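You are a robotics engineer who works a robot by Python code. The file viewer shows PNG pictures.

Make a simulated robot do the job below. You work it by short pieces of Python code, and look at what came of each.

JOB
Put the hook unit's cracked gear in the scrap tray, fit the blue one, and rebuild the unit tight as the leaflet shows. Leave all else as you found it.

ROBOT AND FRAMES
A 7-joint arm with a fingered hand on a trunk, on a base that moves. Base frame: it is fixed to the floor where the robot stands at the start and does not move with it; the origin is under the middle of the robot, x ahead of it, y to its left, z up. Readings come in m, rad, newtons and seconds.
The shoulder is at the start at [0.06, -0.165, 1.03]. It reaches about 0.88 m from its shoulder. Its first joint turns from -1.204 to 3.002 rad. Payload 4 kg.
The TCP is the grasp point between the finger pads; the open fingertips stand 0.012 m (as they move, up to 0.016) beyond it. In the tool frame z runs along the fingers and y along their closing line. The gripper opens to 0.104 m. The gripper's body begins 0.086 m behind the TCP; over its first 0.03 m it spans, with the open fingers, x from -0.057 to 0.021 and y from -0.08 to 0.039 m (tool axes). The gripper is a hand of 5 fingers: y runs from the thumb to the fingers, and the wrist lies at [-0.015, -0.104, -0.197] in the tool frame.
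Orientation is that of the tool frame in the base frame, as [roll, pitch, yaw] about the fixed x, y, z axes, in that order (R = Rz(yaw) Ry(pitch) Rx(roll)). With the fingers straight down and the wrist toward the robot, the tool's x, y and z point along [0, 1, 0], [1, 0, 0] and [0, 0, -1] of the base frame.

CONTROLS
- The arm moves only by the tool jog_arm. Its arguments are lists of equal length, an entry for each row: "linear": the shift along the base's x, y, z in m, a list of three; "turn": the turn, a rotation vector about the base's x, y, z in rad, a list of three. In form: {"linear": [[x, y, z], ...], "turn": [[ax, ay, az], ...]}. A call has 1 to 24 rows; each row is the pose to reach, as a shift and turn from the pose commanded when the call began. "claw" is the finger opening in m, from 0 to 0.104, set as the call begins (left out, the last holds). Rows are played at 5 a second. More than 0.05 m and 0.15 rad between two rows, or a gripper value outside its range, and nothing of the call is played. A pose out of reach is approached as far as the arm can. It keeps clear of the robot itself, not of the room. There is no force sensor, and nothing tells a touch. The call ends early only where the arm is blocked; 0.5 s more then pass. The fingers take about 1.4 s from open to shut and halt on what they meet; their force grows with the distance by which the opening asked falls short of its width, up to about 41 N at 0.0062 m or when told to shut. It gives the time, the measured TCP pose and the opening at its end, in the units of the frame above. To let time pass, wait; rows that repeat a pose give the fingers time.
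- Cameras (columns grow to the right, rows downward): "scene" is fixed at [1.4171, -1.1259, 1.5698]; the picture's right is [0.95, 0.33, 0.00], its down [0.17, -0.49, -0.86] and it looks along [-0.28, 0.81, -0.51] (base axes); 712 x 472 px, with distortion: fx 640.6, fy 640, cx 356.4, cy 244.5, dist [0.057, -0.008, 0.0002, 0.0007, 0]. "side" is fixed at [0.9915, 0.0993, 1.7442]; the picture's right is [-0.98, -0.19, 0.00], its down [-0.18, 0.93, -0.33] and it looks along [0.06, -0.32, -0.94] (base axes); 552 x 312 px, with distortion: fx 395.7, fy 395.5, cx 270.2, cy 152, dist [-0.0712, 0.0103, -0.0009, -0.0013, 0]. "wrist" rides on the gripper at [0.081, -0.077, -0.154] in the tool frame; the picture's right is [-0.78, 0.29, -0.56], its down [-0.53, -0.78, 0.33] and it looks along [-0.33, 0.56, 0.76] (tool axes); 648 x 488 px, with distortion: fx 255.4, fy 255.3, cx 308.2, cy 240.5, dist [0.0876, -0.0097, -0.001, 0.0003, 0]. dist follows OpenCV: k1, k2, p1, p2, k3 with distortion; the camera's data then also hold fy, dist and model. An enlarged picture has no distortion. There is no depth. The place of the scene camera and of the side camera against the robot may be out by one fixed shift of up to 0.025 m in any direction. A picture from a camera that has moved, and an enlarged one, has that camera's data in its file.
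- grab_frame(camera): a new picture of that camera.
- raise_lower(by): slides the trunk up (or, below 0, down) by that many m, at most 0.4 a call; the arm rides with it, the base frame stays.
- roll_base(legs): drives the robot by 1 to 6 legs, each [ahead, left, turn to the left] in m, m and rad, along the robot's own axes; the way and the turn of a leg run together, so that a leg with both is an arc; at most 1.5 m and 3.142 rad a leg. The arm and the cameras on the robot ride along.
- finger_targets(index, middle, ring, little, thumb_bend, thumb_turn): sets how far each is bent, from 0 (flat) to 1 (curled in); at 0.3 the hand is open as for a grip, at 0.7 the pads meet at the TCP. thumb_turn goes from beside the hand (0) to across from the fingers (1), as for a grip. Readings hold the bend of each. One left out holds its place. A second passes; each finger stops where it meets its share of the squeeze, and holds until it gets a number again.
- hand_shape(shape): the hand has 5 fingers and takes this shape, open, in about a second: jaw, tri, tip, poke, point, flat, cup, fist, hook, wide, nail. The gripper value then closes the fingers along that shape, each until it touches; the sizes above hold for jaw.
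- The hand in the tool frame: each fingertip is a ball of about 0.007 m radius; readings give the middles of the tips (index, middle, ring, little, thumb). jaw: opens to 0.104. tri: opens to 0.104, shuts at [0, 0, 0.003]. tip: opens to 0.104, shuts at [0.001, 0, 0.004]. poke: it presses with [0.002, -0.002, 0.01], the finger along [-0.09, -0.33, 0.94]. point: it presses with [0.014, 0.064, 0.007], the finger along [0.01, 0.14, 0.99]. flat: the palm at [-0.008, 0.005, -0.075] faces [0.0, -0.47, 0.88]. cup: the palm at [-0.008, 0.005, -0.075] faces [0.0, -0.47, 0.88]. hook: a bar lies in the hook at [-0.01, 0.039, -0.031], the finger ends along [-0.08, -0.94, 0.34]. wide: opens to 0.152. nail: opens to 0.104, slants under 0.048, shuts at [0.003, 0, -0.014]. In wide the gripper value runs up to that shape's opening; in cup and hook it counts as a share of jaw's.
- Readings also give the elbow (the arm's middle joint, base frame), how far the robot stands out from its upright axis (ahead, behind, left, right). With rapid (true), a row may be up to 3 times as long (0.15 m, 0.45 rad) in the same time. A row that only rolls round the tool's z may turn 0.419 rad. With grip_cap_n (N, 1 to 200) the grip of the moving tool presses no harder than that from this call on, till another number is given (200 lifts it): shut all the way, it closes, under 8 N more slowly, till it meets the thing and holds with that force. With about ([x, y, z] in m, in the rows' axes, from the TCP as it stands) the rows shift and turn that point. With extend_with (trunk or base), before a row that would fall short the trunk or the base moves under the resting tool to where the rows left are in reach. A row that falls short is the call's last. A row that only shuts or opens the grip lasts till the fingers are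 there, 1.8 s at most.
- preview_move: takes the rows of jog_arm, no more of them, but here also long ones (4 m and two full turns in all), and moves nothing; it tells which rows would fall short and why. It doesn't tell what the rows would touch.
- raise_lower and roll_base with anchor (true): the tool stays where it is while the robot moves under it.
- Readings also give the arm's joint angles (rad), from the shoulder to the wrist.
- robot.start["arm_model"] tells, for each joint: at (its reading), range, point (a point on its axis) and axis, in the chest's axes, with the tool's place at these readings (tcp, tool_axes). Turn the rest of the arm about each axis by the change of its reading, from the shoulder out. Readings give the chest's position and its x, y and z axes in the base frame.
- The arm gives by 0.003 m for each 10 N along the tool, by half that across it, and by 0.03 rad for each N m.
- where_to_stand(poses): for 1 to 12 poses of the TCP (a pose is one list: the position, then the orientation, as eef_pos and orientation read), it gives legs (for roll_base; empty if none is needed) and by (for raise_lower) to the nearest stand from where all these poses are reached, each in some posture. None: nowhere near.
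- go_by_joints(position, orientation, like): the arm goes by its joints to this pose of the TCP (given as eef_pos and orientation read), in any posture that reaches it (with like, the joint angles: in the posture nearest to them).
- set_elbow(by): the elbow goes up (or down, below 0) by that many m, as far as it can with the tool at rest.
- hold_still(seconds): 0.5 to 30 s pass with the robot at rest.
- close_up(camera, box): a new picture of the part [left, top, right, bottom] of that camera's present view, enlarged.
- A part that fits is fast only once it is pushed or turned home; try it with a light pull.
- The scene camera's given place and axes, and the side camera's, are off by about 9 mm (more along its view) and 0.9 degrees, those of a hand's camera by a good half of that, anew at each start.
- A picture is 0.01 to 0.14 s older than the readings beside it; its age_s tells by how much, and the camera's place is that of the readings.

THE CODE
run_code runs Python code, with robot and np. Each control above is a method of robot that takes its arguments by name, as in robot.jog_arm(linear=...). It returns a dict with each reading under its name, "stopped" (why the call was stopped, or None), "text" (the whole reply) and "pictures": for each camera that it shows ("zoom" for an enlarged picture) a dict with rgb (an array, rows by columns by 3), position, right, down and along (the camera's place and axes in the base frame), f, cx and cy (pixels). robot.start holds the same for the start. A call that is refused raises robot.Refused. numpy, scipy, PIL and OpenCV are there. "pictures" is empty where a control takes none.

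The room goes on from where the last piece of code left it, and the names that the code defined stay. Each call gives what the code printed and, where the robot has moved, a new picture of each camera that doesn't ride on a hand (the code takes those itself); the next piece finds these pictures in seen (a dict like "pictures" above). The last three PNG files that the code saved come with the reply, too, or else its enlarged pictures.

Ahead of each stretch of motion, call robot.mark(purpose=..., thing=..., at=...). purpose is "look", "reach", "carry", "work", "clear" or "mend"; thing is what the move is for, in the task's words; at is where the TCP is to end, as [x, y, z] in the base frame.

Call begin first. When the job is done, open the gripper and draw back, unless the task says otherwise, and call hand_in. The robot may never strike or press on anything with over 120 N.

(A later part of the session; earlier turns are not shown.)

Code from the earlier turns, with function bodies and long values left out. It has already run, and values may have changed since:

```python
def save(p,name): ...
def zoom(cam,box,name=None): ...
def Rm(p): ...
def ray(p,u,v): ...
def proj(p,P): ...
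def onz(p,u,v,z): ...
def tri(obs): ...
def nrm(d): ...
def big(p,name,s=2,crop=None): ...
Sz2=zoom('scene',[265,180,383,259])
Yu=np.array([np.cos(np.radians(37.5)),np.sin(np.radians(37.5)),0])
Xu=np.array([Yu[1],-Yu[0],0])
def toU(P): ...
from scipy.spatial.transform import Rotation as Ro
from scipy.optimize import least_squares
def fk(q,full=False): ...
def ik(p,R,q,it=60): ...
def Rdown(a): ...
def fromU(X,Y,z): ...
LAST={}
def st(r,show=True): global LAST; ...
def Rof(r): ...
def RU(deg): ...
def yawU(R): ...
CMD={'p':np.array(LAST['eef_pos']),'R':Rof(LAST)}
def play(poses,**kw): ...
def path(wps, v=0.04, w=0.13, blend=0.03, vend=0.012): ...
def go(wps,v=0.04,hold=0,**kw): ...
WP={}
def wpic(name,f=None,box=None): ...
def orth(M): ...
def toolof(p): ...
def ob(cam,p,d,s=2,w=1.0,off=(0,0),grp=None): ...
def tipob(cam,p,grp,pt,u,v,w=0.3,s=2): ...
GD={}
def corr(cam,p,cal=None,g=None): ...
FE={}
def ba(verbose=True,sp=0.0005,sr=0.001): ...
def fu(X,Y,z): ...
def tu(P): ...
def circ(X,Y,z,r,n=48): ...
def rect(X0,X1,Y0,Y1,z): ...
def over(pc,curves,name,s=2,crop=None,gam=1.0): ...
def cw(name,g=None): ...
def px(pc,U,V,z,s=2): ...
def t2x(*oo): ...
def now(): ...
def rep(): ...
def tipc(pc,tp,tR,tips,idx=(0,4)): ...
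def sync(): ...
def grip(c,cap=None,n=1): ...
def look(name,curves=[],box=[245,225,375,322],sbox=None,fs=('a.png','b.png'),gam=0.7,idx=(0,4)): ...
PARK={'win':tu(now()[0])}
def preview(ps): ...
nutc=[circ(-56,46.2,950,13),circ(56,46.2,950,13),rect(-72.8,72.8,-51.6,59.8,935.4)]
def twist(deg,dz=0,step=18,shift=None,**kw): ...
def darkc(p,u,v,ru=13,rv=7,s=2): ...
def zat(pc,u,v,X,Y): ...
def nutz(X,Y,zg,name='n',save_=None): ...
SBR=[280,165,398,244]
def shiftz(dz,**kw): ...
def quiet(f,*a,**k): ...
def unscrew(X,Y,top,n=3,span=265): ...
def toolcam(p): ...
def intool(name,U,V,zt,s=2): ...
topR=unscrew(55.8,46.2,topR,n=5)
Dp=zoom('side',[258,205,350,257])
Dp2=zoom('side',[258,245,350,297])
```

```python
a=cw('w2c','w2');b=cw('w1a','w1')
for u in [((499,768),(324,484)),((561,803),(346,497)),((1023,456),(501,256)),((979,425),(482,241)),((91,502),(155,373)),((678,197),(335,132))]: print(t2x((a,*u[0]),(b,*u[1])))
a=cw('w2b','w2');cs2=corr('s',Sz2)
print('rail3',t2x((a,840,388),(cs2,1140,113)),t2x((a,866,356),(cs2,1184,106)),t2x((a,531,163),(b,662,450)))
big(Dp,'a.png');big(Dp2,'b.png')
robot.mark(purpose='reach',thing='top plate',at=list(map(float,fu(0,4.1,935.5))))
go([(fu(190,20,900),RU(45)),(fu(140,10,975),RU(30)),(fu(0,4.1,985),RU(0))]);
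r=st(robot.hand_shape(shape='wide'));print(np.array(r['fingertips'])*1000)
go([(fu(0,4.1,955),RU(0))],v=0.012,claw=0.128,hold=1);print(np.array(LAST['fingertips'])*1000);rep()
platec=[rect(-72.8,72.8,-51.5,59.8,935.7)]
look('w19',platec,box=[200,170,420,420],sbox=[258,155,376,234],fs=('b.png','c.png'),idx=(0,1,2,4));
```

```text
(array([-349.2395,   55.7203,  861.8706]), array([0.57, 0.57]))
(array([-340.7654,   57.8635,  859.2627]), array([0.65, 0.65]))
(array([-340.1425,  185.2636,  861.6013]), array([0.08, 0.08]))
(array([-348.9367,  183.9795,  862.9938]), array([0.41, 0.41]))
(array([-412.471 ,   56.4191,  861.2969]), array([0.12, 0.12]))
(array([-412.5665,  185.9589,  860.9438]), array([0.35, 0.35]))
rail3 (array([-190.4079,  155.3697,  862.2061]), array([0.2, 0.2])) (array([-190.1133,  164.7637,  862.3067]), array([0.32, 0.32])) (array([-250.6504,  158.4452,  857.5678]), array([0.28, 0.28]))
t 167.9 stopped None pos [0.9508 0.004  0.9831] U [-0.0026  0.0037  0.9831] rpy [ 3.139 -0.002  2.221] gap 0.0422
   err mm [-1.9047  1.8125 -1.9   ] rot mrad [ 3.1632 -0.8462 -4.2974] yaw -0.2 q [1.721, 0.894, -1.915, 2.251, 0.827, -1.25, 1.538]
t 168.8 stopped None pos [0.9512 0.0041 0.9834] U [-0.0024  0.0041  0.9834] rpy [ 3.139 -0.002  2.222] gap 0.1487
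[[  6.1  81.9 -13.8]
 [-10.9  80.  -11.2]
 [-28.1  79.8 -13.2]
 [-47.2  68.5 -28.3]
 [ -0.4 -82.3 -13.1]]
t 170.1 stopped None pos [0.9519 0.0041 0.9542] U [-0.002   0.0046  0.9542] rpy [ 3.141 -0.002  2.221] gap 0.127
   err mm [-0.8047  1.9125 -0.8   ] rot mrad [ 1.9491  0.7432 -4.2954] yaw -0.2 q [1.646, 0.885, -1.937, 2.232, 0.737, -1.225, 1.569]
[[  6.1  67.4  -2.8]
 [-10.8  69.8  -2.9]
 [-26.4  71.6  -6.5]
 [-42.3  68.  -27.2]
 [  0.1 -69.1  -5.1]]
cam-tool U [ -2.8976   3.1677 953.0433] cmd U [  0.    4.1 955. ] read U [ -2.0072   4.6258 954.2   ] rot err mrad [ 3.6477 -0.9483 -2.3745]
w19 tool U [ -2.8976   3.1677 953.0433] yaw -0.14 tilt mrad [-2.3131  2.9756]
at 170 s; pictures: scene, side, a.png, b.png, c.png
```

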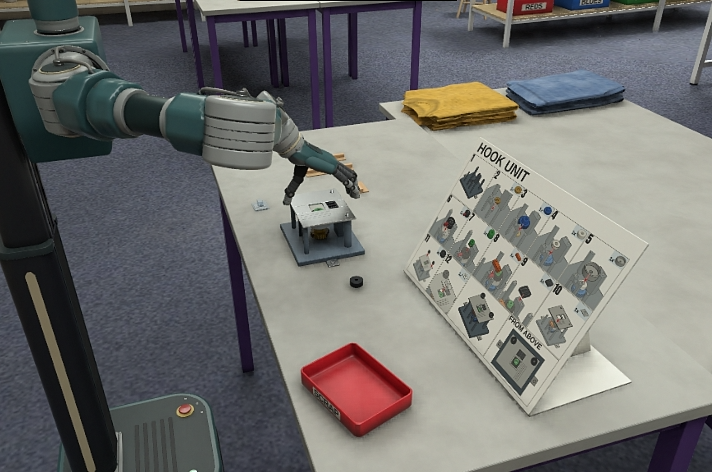

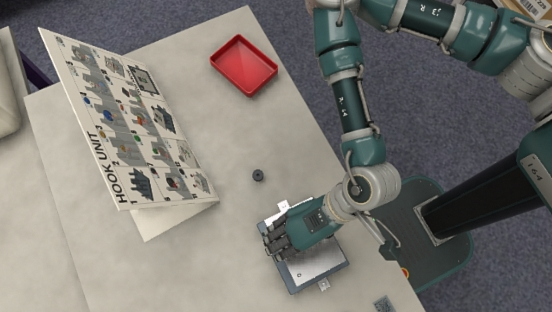

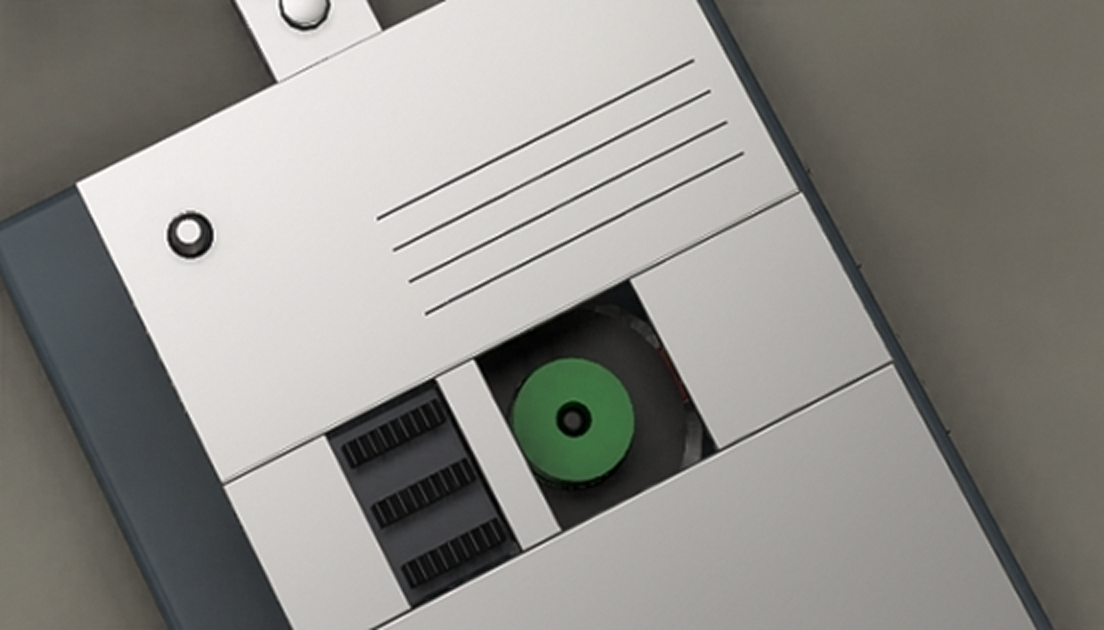

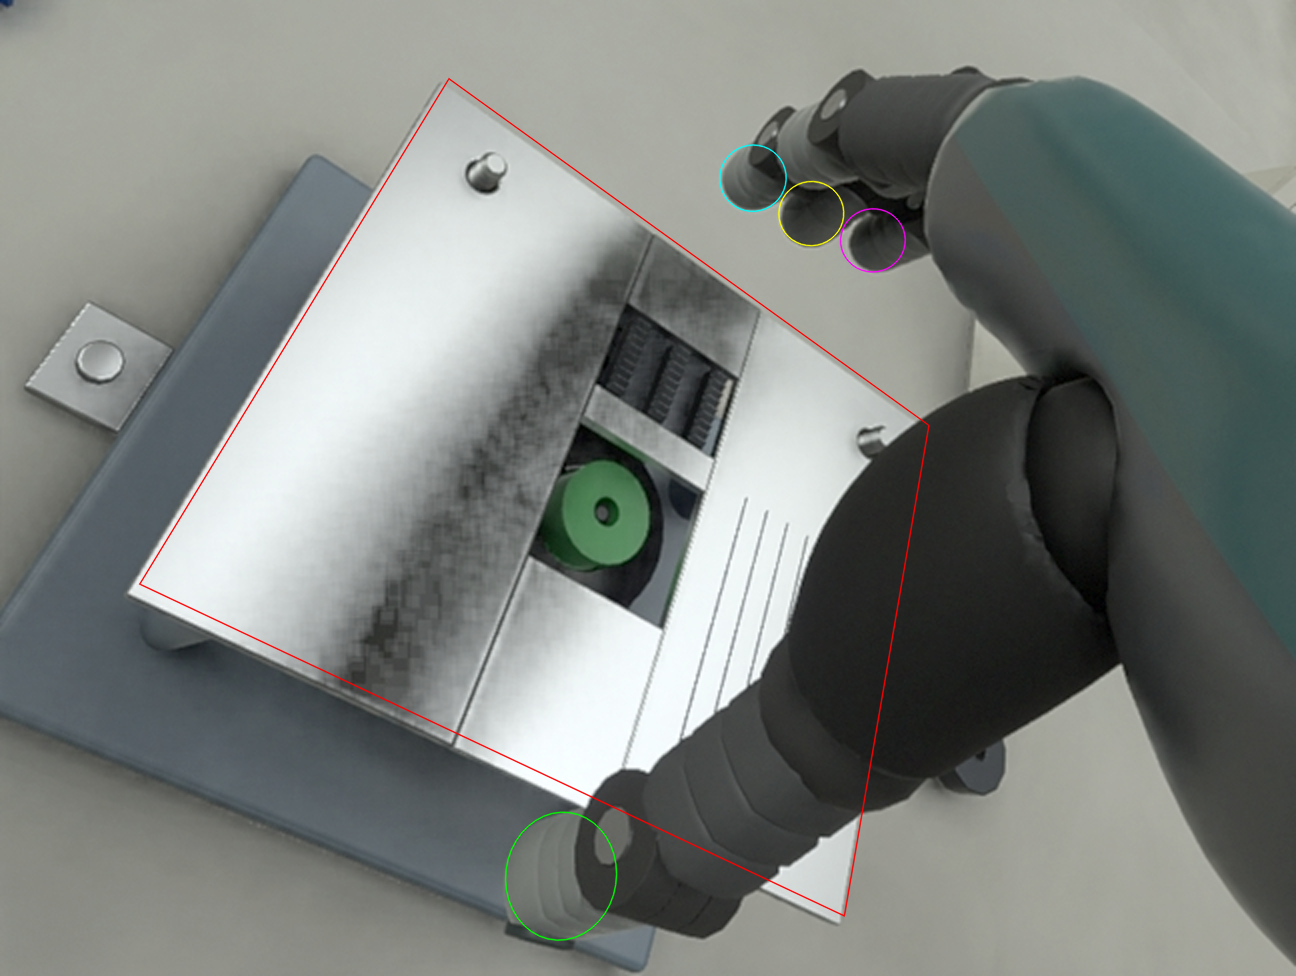

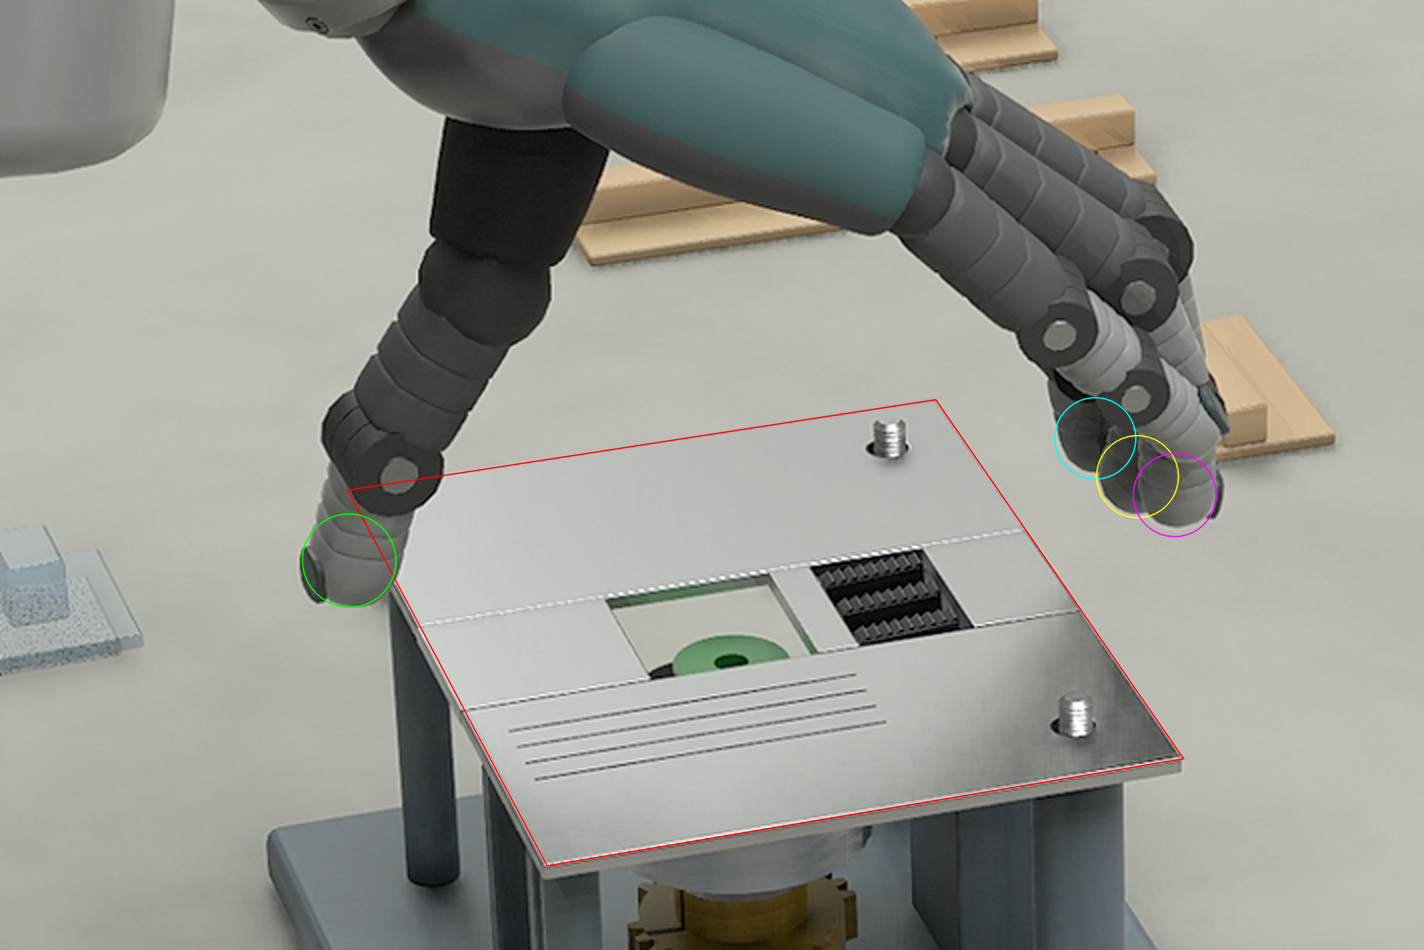

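```python
def pnp(name,pts,sp=0.0012,sr=0.004,s=2):
    p=WP[name]
    P=np.array([a[0] for a in pts]);uv=np.array([[(a[1]+.5)/s-.5,(a[2]+.5)/s-.5] for a in pts])
    f=lambda g: np.r_[((proj(corr('w',p,g=g),P)-uv)/0.7).ravel(),g[:3]/sp,g[3:]/sr]
    r=least_squares(f,np.zeros(6),x_scale=0.001);g=r.x;tp,tR=toolof(p);tp=tp+g[:3];tR=Ro.from_rotvec(g[3:]).as_matrix()@tR
    GD[name+'_']=g
    print('pnp',name,'tool U',tu(tp),'yaw',round(yawU(tR),2),'tilt',np.round(np.array([tR[:,2]@Xu,tR[:,2]@Yu])*1000,1),'vs cmd',tu(tp)-tu(CMD['p']),'res',np.round(r.fun[:-6]*0.7,1))
    return tp,tR,corr('w',p,g=g)
dY=-0.0004*Yu
tp,tR,pc=pnp('w19',[(FE['BL']+dY,446,84),(FE['FL']+dY,130,593),(FE['FR']+dY,840,919),(FE['sLb']+dY,654,234),(FE['sRb']+dY,760,312),(FE['sLf']+dY,456,745),(FE['boltL'],100,361)])
sc=corr('s',WP['w19s']);cdp=corr('d',Dp)
print('studL',t2x((pc,493,161),(sc,888,423)),'studR',t2x((sc,1075,700),(cdp,189,231)),'bobbin',t2x((pc,606,512),(sc,731,661),(cdp,573,419)))
```

```text
pnp w19 tool U [ -2.6404   4.1079 953.6395] yaw -0.19 tilt [-0.1  3.6] vs cmd [-2.6404  0.0079 -1.3605] res [-1.7 -0.3  0.9  0.2 -0.2  1.   0.6  0.5  0.4 -0.4 -0.1 -0.9  0.1 -0.2]
studL (array([-57.0629,  46.3484, 940.5879]), array([0.25, 0.25])) studR (array([ 56.1145,  45.9695, 940.8744]), array([0.04, 0.04])) bobbin (array([ -0.1843,   0.0244, 927.8972]), array([0.3 , 0.21, 0.21]))
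at 170 s; pictures: none, as the robot has not moved
```

```python
go([(fu(3.5,3.9,935.2),RU(0.2))],v=0.012,claw=0.122)
grip(0.09,cap=15,n=1)
pc,sc=look('w20',platec,box=[200,170,420,420],sbox=[258,155,376,234],idx=(0,1,2,4));
```

```text
t 171.1 stopped None pos [0.954  0.0002 0.9332] U [0.0024 0.0039 0.9332] rpy [ 3.141 -0.002  2.222] gap 0.1236
   err mm [-0.6767  0.911  -2.    ] rot mrad [ 1.9474  0.7475 -6.786 ] yaw -0.2 q [1.599, 0.89, -1.953, 2.217, 0.675, -1.203, 1.581]
t 172.4 stopped None pos [ 0.9538 -0.0001  0.9353] U [0.0025 0.0036 0.9353] rpy [ 3.13  -0.004  2.22 ] gap 0.1089
   err mm [-0.8767  0.611   0.1   ] rot mrad [10.2245 -6.7713 -8.8085] yaw -0.3 q [1.599, 0.894, -1.953, 2.22, 0.668, -1.203, 1.583]
   tips [  6.2  61.7   2.  -11.   60.7   2.6 -26.7  60.3  -0.9 -43.1  56.2 -18.8  -0.3 -61.3  -0.4]
w20 tool U [  2.5124   2.7873 936.0282] yaw -0.09 tilt mrad [-2.6477 12.0362]
at 172 s; pictures: scene, side, a.png, b.png
```

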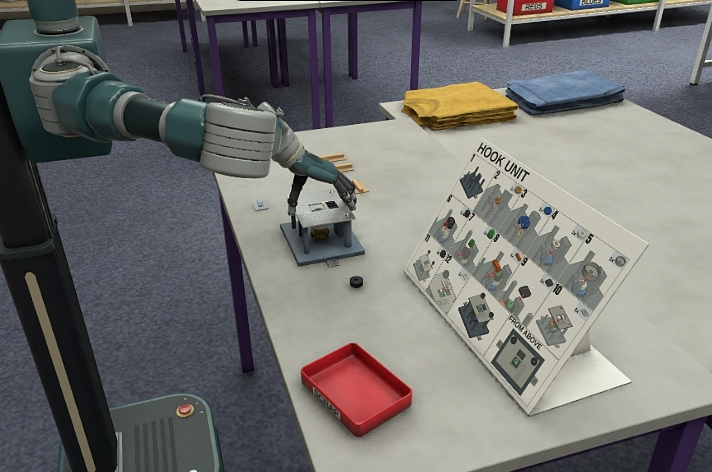

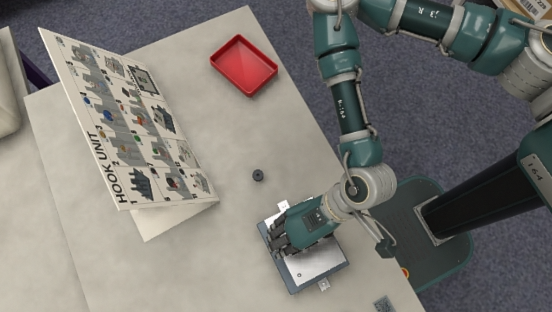

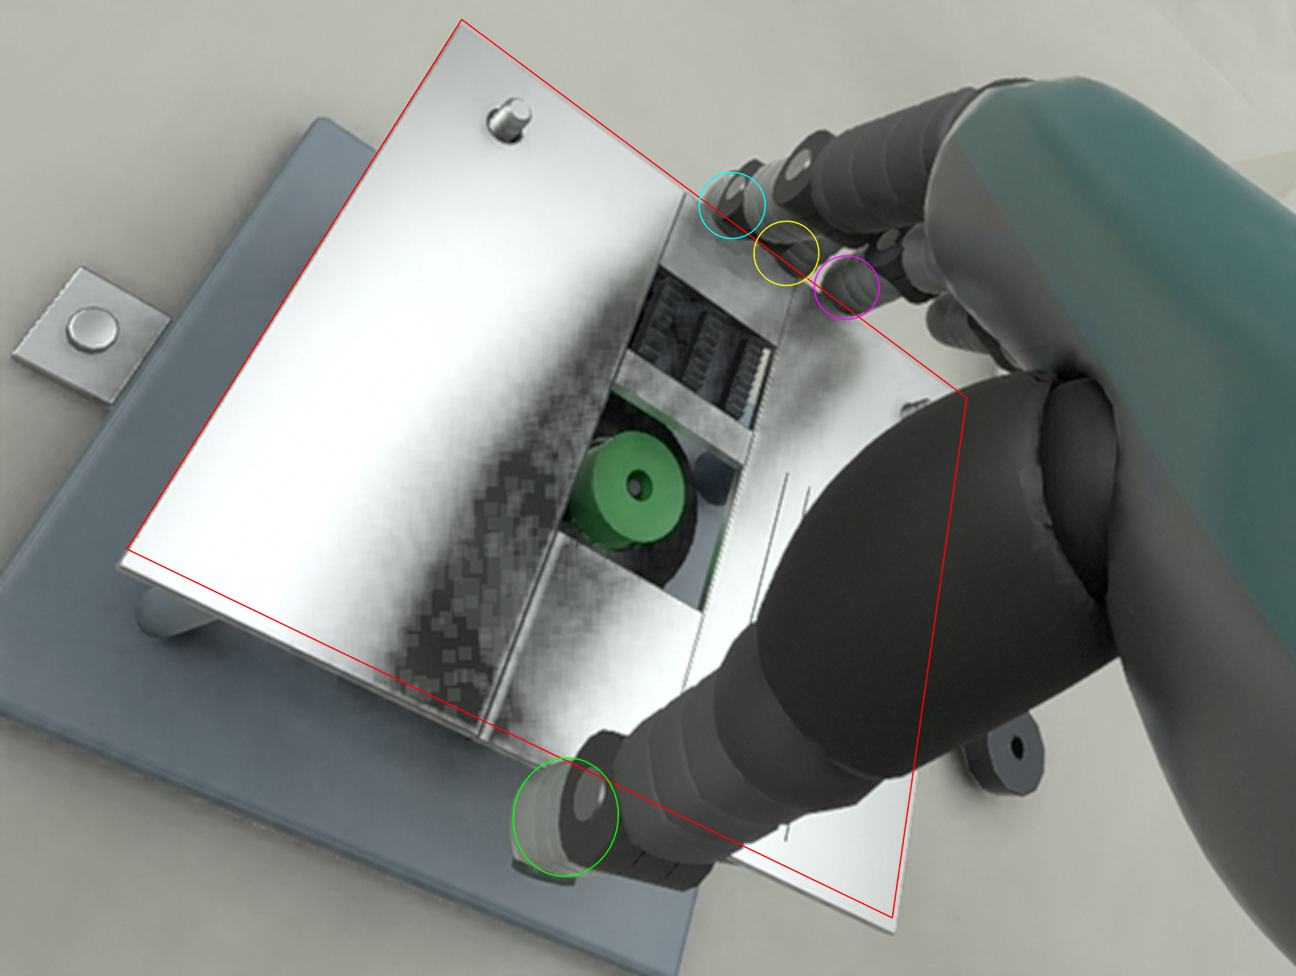

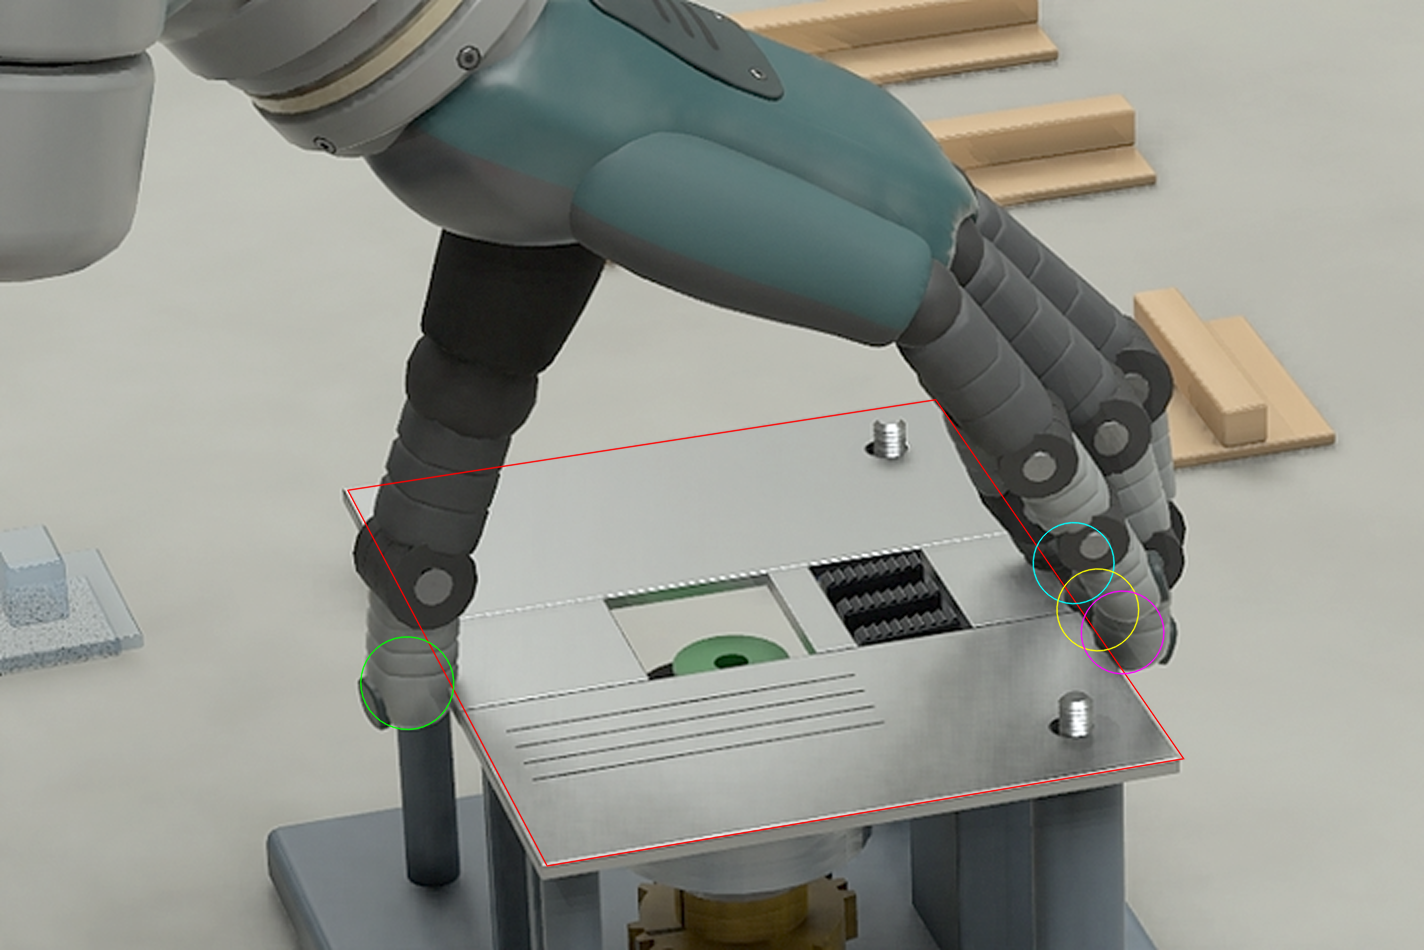

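```python
robot.mark(purpose='carry',thing='top plate',at=list(map(float,fu(-386,120,864))))
go([(fu(3.5,3.9,950),RU(0.2))],v=0.004,claw=0.09,grip_cap_n=20);print(np.array(LAST['fingertips'])*1000)
pc,sc=look('w21',[rect(-72.8,72.8,-51.5,59.8,950)],box=[200,170,420,420],sbox=[258,155,376,234],idx=(0,1,2,4));
```

```text
t 173.7 stopped None pos [ 0.9503 -0.0031  0.9484] U [ 0.0027 -0.001   0.9484] rpy [-3.139  0.     2.229] gap 0.0915
   err mm [-4.3767 -2.389  -1.6   ] rot mrad [-1.5857  2.0512  0.2145] yaw 0.2 q [1.63, 0.895, -1.951, 2.231, 0.716, -1.21, 1.564]
[[  5.   46.1   5.9]
 [-10.3  54.7   3.3]
 [-26.7  55.    1.4]
 [-43.1  56.2 -18.8]
 [ -0.2 -53.6   1.6]]
w21 tool U [  0.7683  -2.4879 948.4949] yaw 0.27 tilt mrad [ 0.062  -2.7046]
at 174 s; pictures: scene, side, a.png, b.png
```

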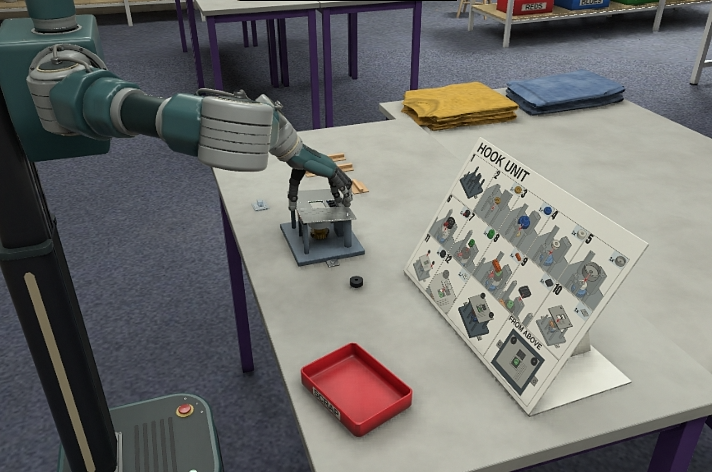

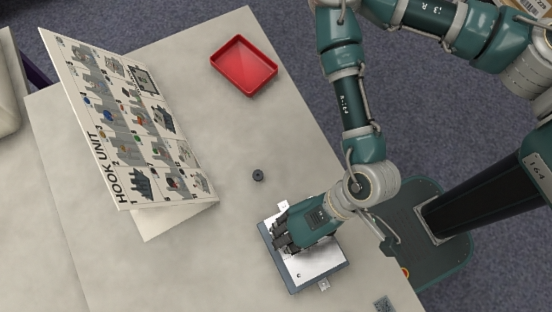

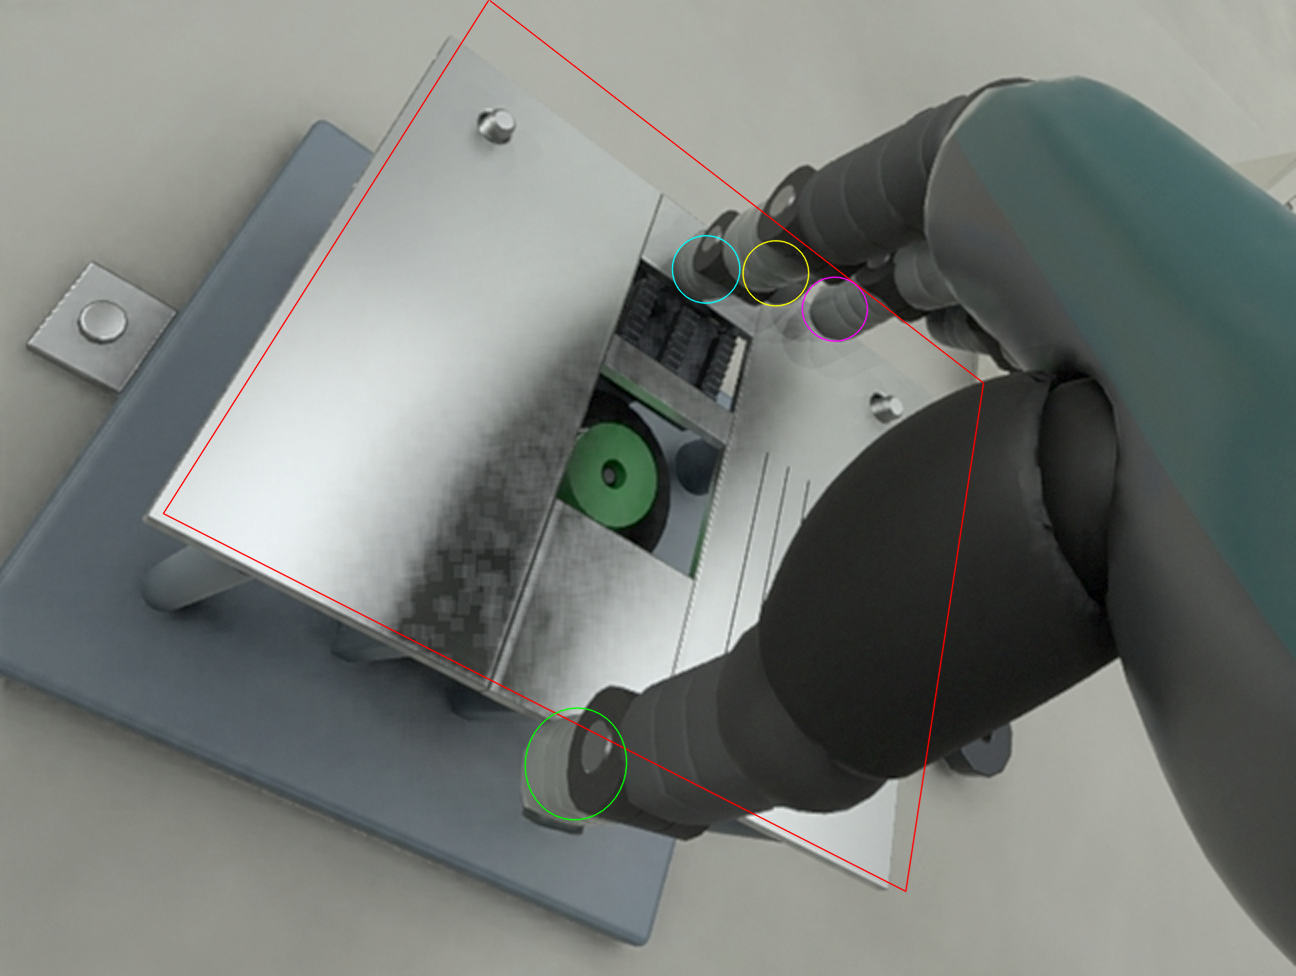

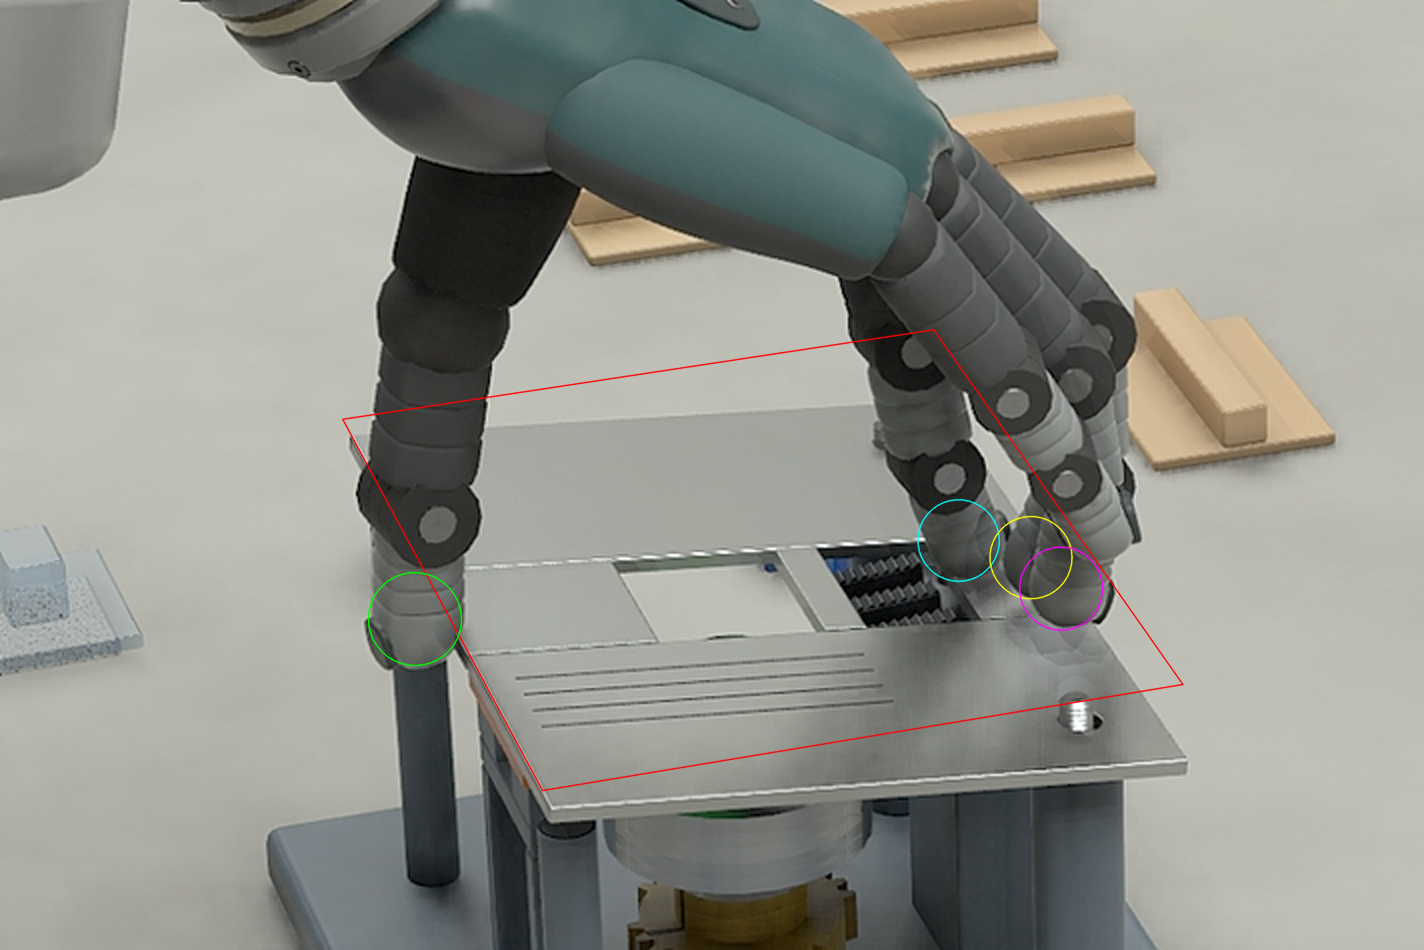

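```python
robot.mark(purpose='mend',thing='top plate',at=list(map(float,fu(3,3.9,930.8))))
piv=fu(0,50,942)
def rotabout(piv,rv):
    R=Ro.from_rotvec(rv).as_matrix();return piv+R@(CMD['p']-piv),R@CMD['R']
p1,R1_=rotabout(piv,Xu*np.radians(5.0));print(tu(p1),tu(p1+R1_@np.array([0,-0.054,0])))
go([(p1,R1_)],v=0.006)
grip(0.126)
pc,sc=look('w22',platec,box=[200,170,420,420],sbox=[258,155,376,234],idx=(0,1,2,4));
```

```text
[  3.5      3.3782 945.9517] [  3.6885 -50.416  941.2453]
t 174.5 stopped None pos [ 0.9506 -0.0031  0.9441] U [ 0.0029 -0.0008  0.9441] rpy [ 3.058 -0.004  2.226] gap 0.0887
   err mm [-3.6627 -2.0713 -1.8517] rot mrad [ 1.167   5.5369 -2.7654] yaw 0.0 q [1.588, 0.909, -1.96, 2.271, 0.564, -1.232, 1.637]
t 175.6 stopped None pos [ 0.9537 -0.0009  0.9446] U [0.0031 0.003  0.9446] rpy [ 3.057 -0.002  2.222] gap 0.1256
   err mm [-0.5627  0.1287 -1.3517] rot mrad [ 0.2004  3.5236 -6.7699] yaw -0.2 q [1.59, 0.909, -1.96, 2.267, 0.562, -1.23, 1.635]
   tips [  6.4  69.5  -3.7 -10.7  70.   -2.  -27.4  69.8  -6.  -43.1  65.9 -26.6  -0.3 -69.8  -5.3]
w22 tool U [  3.3782   2.5634 945.9391] yaw -0.19 tilt mrad [-3.7211 85.1632]
at 176 s; pictures: scene, side, a.png, b.png
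```

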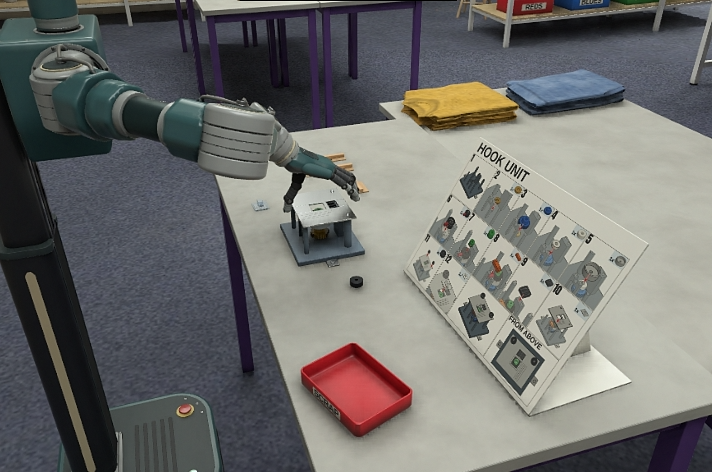

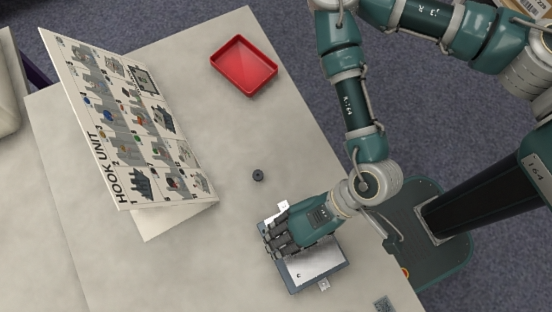

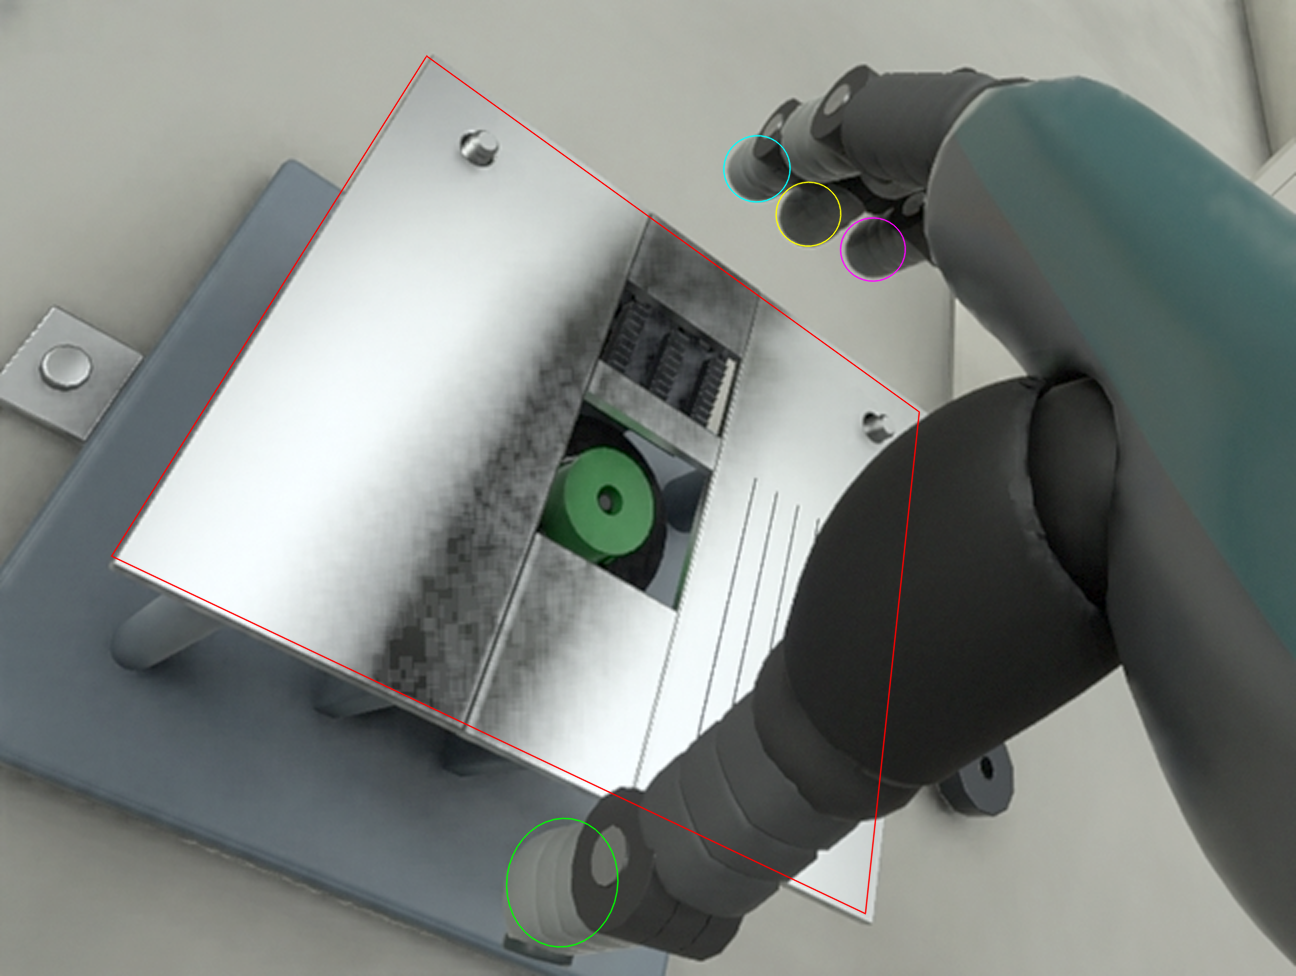

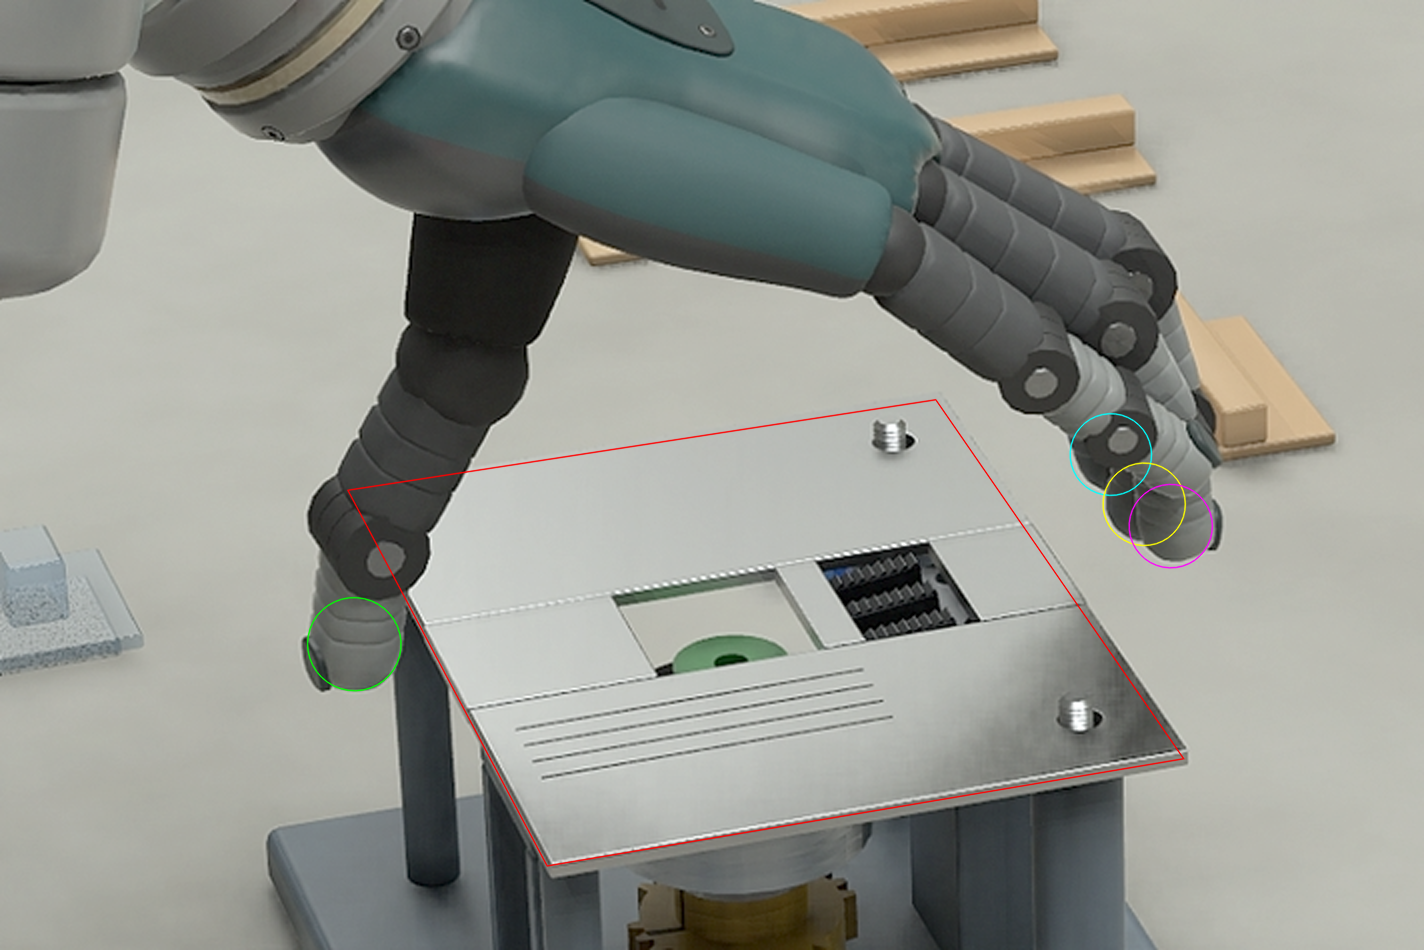

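```python
go([(fu(2.5,4.1,938),RU(0.2)),(fu(2.5,4.1,930.6),RU(0.2),0.006)],v=0.012)
grip(0.09,cap=15,n=1)
pc,sc=look('w23',platec,box=[200,170,420,420],sbox=[258,155,376,234],idx=(0,1,2,4));
```

```text
t 176.6 stopped None pos [0.9548 0.0003 0.9299] U [0.0028 0.0046 0.9299] rpy [ 3.136 -0.003  2.221] gap 0.1256
   err mm [ 0.5734  0.0959 -0.7   ] rot mrad [ 5.7836 -2.613  -7.7938] yaw -0.2 q [1.58, 0.888, -1.955, 2.206, 0.654, -1.192, 1.585]
t 178.0 stopped None pos [0.9544 0.0005 0.9313] U [0.0024 0.0044 0.9313] rpy [3.135 0.002 2.226] gap 0.1105
   err mm [0.1734 0.2959 0.7   ] rot mrad [ 2.4402 -6.4427 -2.7789] yaw 0.0 q [1.581, 0.885, -1.955, 2.208, 0.653, -1.199, 1.583]
   tips [  6.   62.2   1.2 -11.1  59.5   2.6 -28.3  60.5  -0.9 -43.   53.9 -18.6  -0.3 -60.8  -0.4]
w23 tool U [  0.0011   4.3179 931.1483] yaw -0.02 tilt mrad [ 1.4672 11.8532]
at 178 s; pictures: scene, side, a.png, b.png
```

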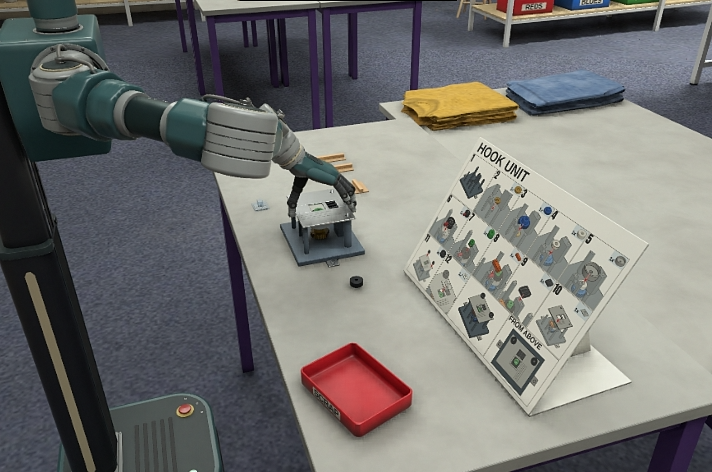

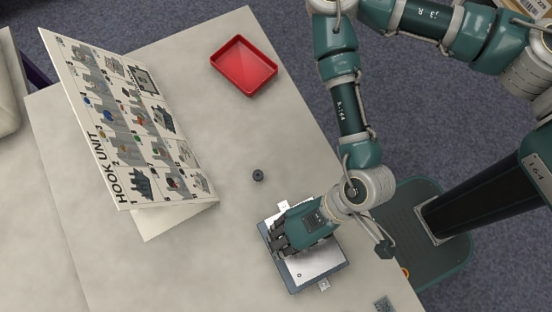

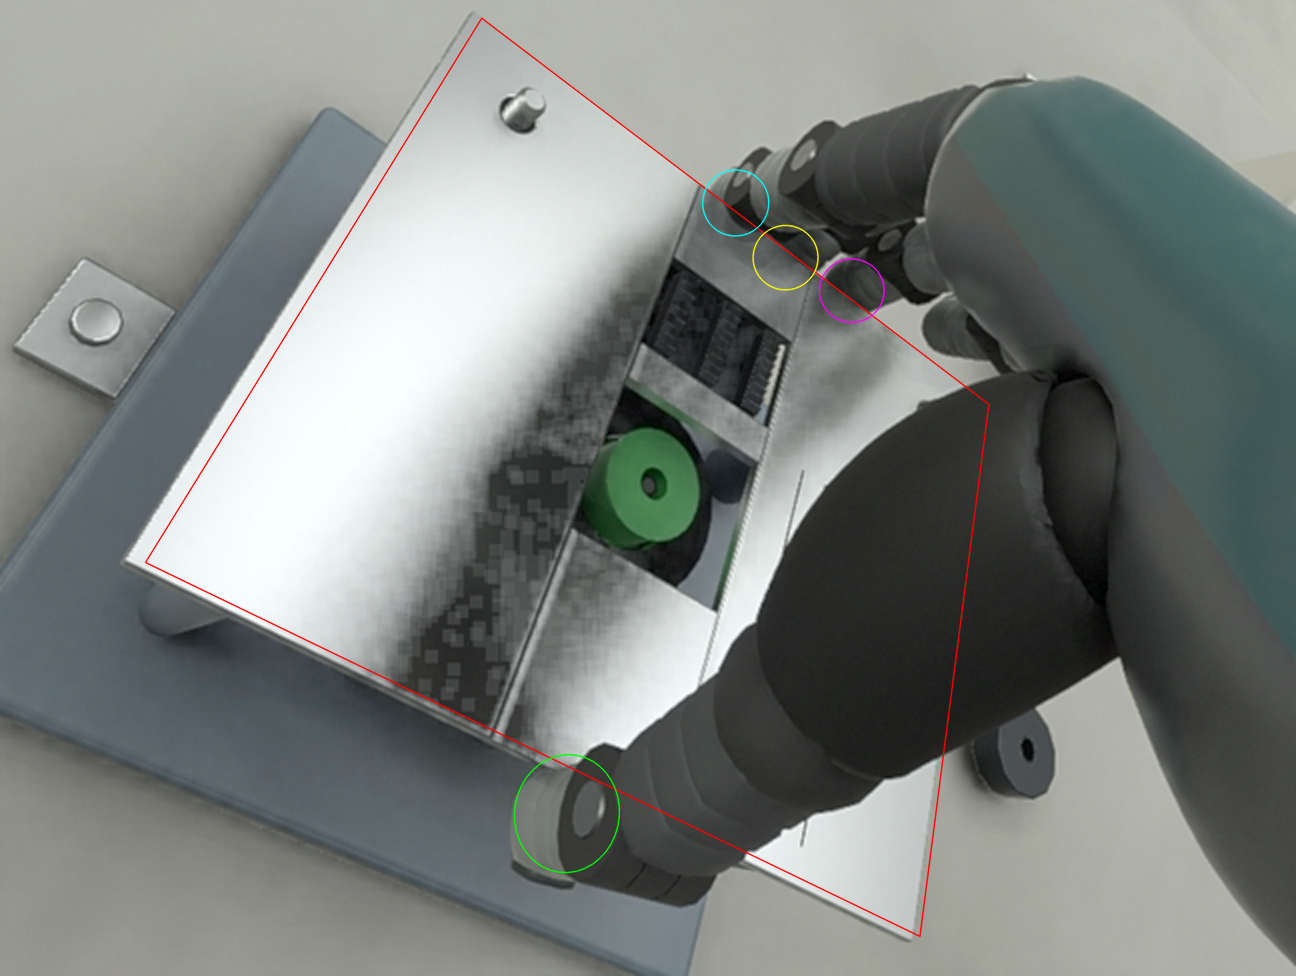

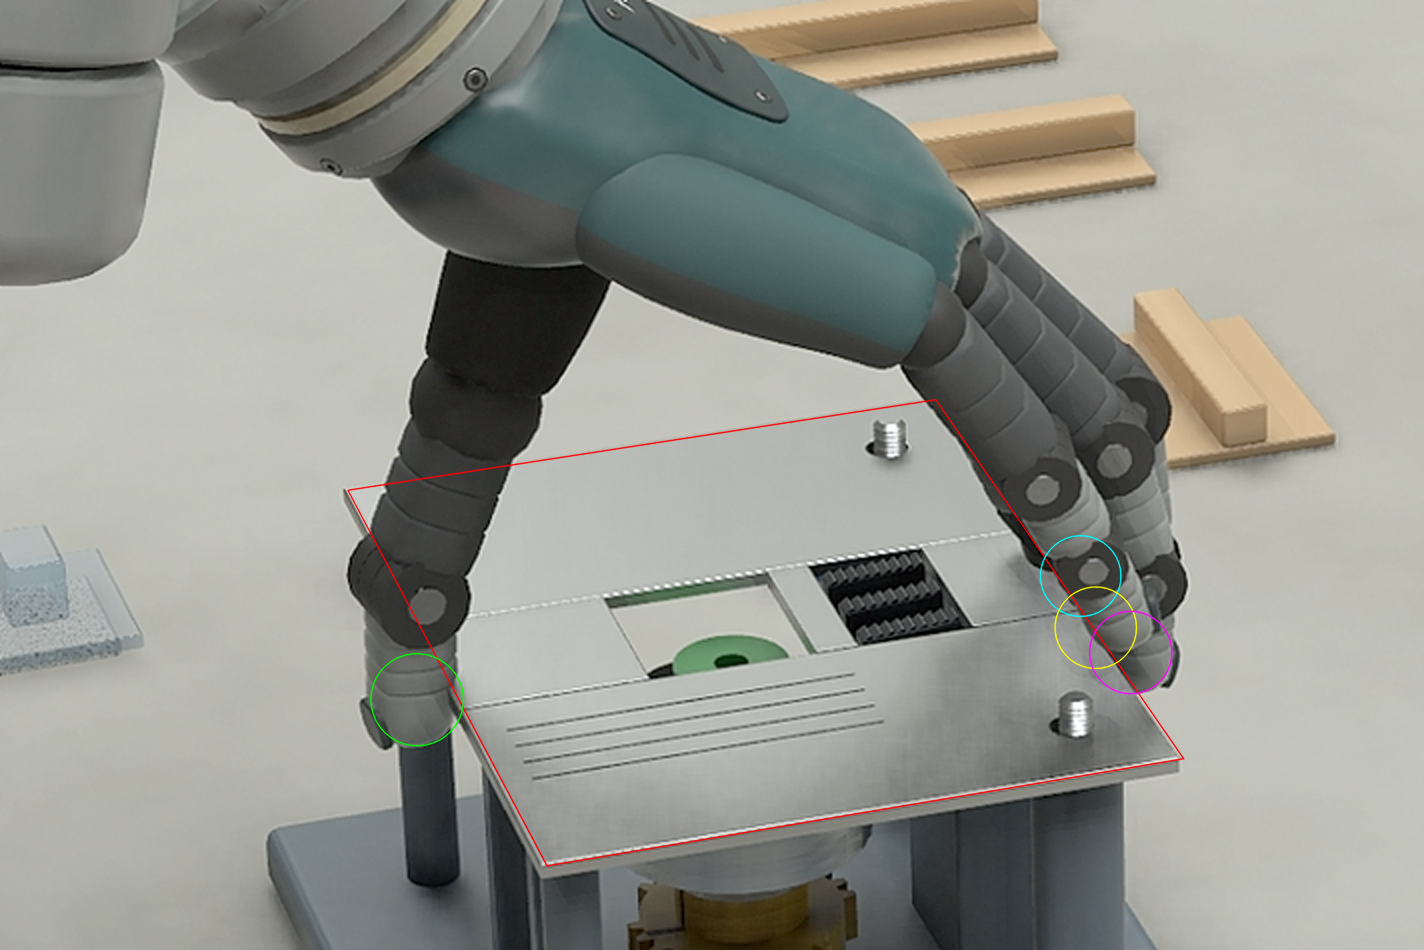

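```python
robot.mark(purpose='carry',thing='top plate',at=list(map(float,fu(-386,128,860))))
go([(fu(2.5,5.2,932),RU(0.2)),(fu(2.5,5.2,936),RU(0.2))],v=0.002);print(np.array(LAST['fingertips'])*1000)
pc,sc=look('w24',[rect(-72.8,72.8,-51.5,59.8,939.7)],box=[200,170,420,420],sbox=[258,155,376,234],idx=(0,1,2,4));
```

```text
t 179.1 stopped None pos [0.9534 0.0011 0.9338] U [0.0013 0.004  0.9338] rpy [3.14  0.003 2.224] gap 0.1101
   err mm [-1.6993  0.2263 -2.2   ] rot mrad [-1.4071 -3.0914 -4.7831] yaw -0.1 q [1.587, 0.887, -1.95, 2.21, 0.668, -1.204, 1.578]
[[  5.5  62.    1. ]
 [-11.1  59.5   2.6]
 [-27.8  60.6  -1. ]
 [-43.   53.9 -18.6]
 [ -0.3 -60.8  -0.4]]
w24 tool U [  1.3839   4.2622 934.8489] yaw -0.05 tilt mrad [1.6341 2.7844]
at 179 s; pictures: scene, side, a.png, b.png
```

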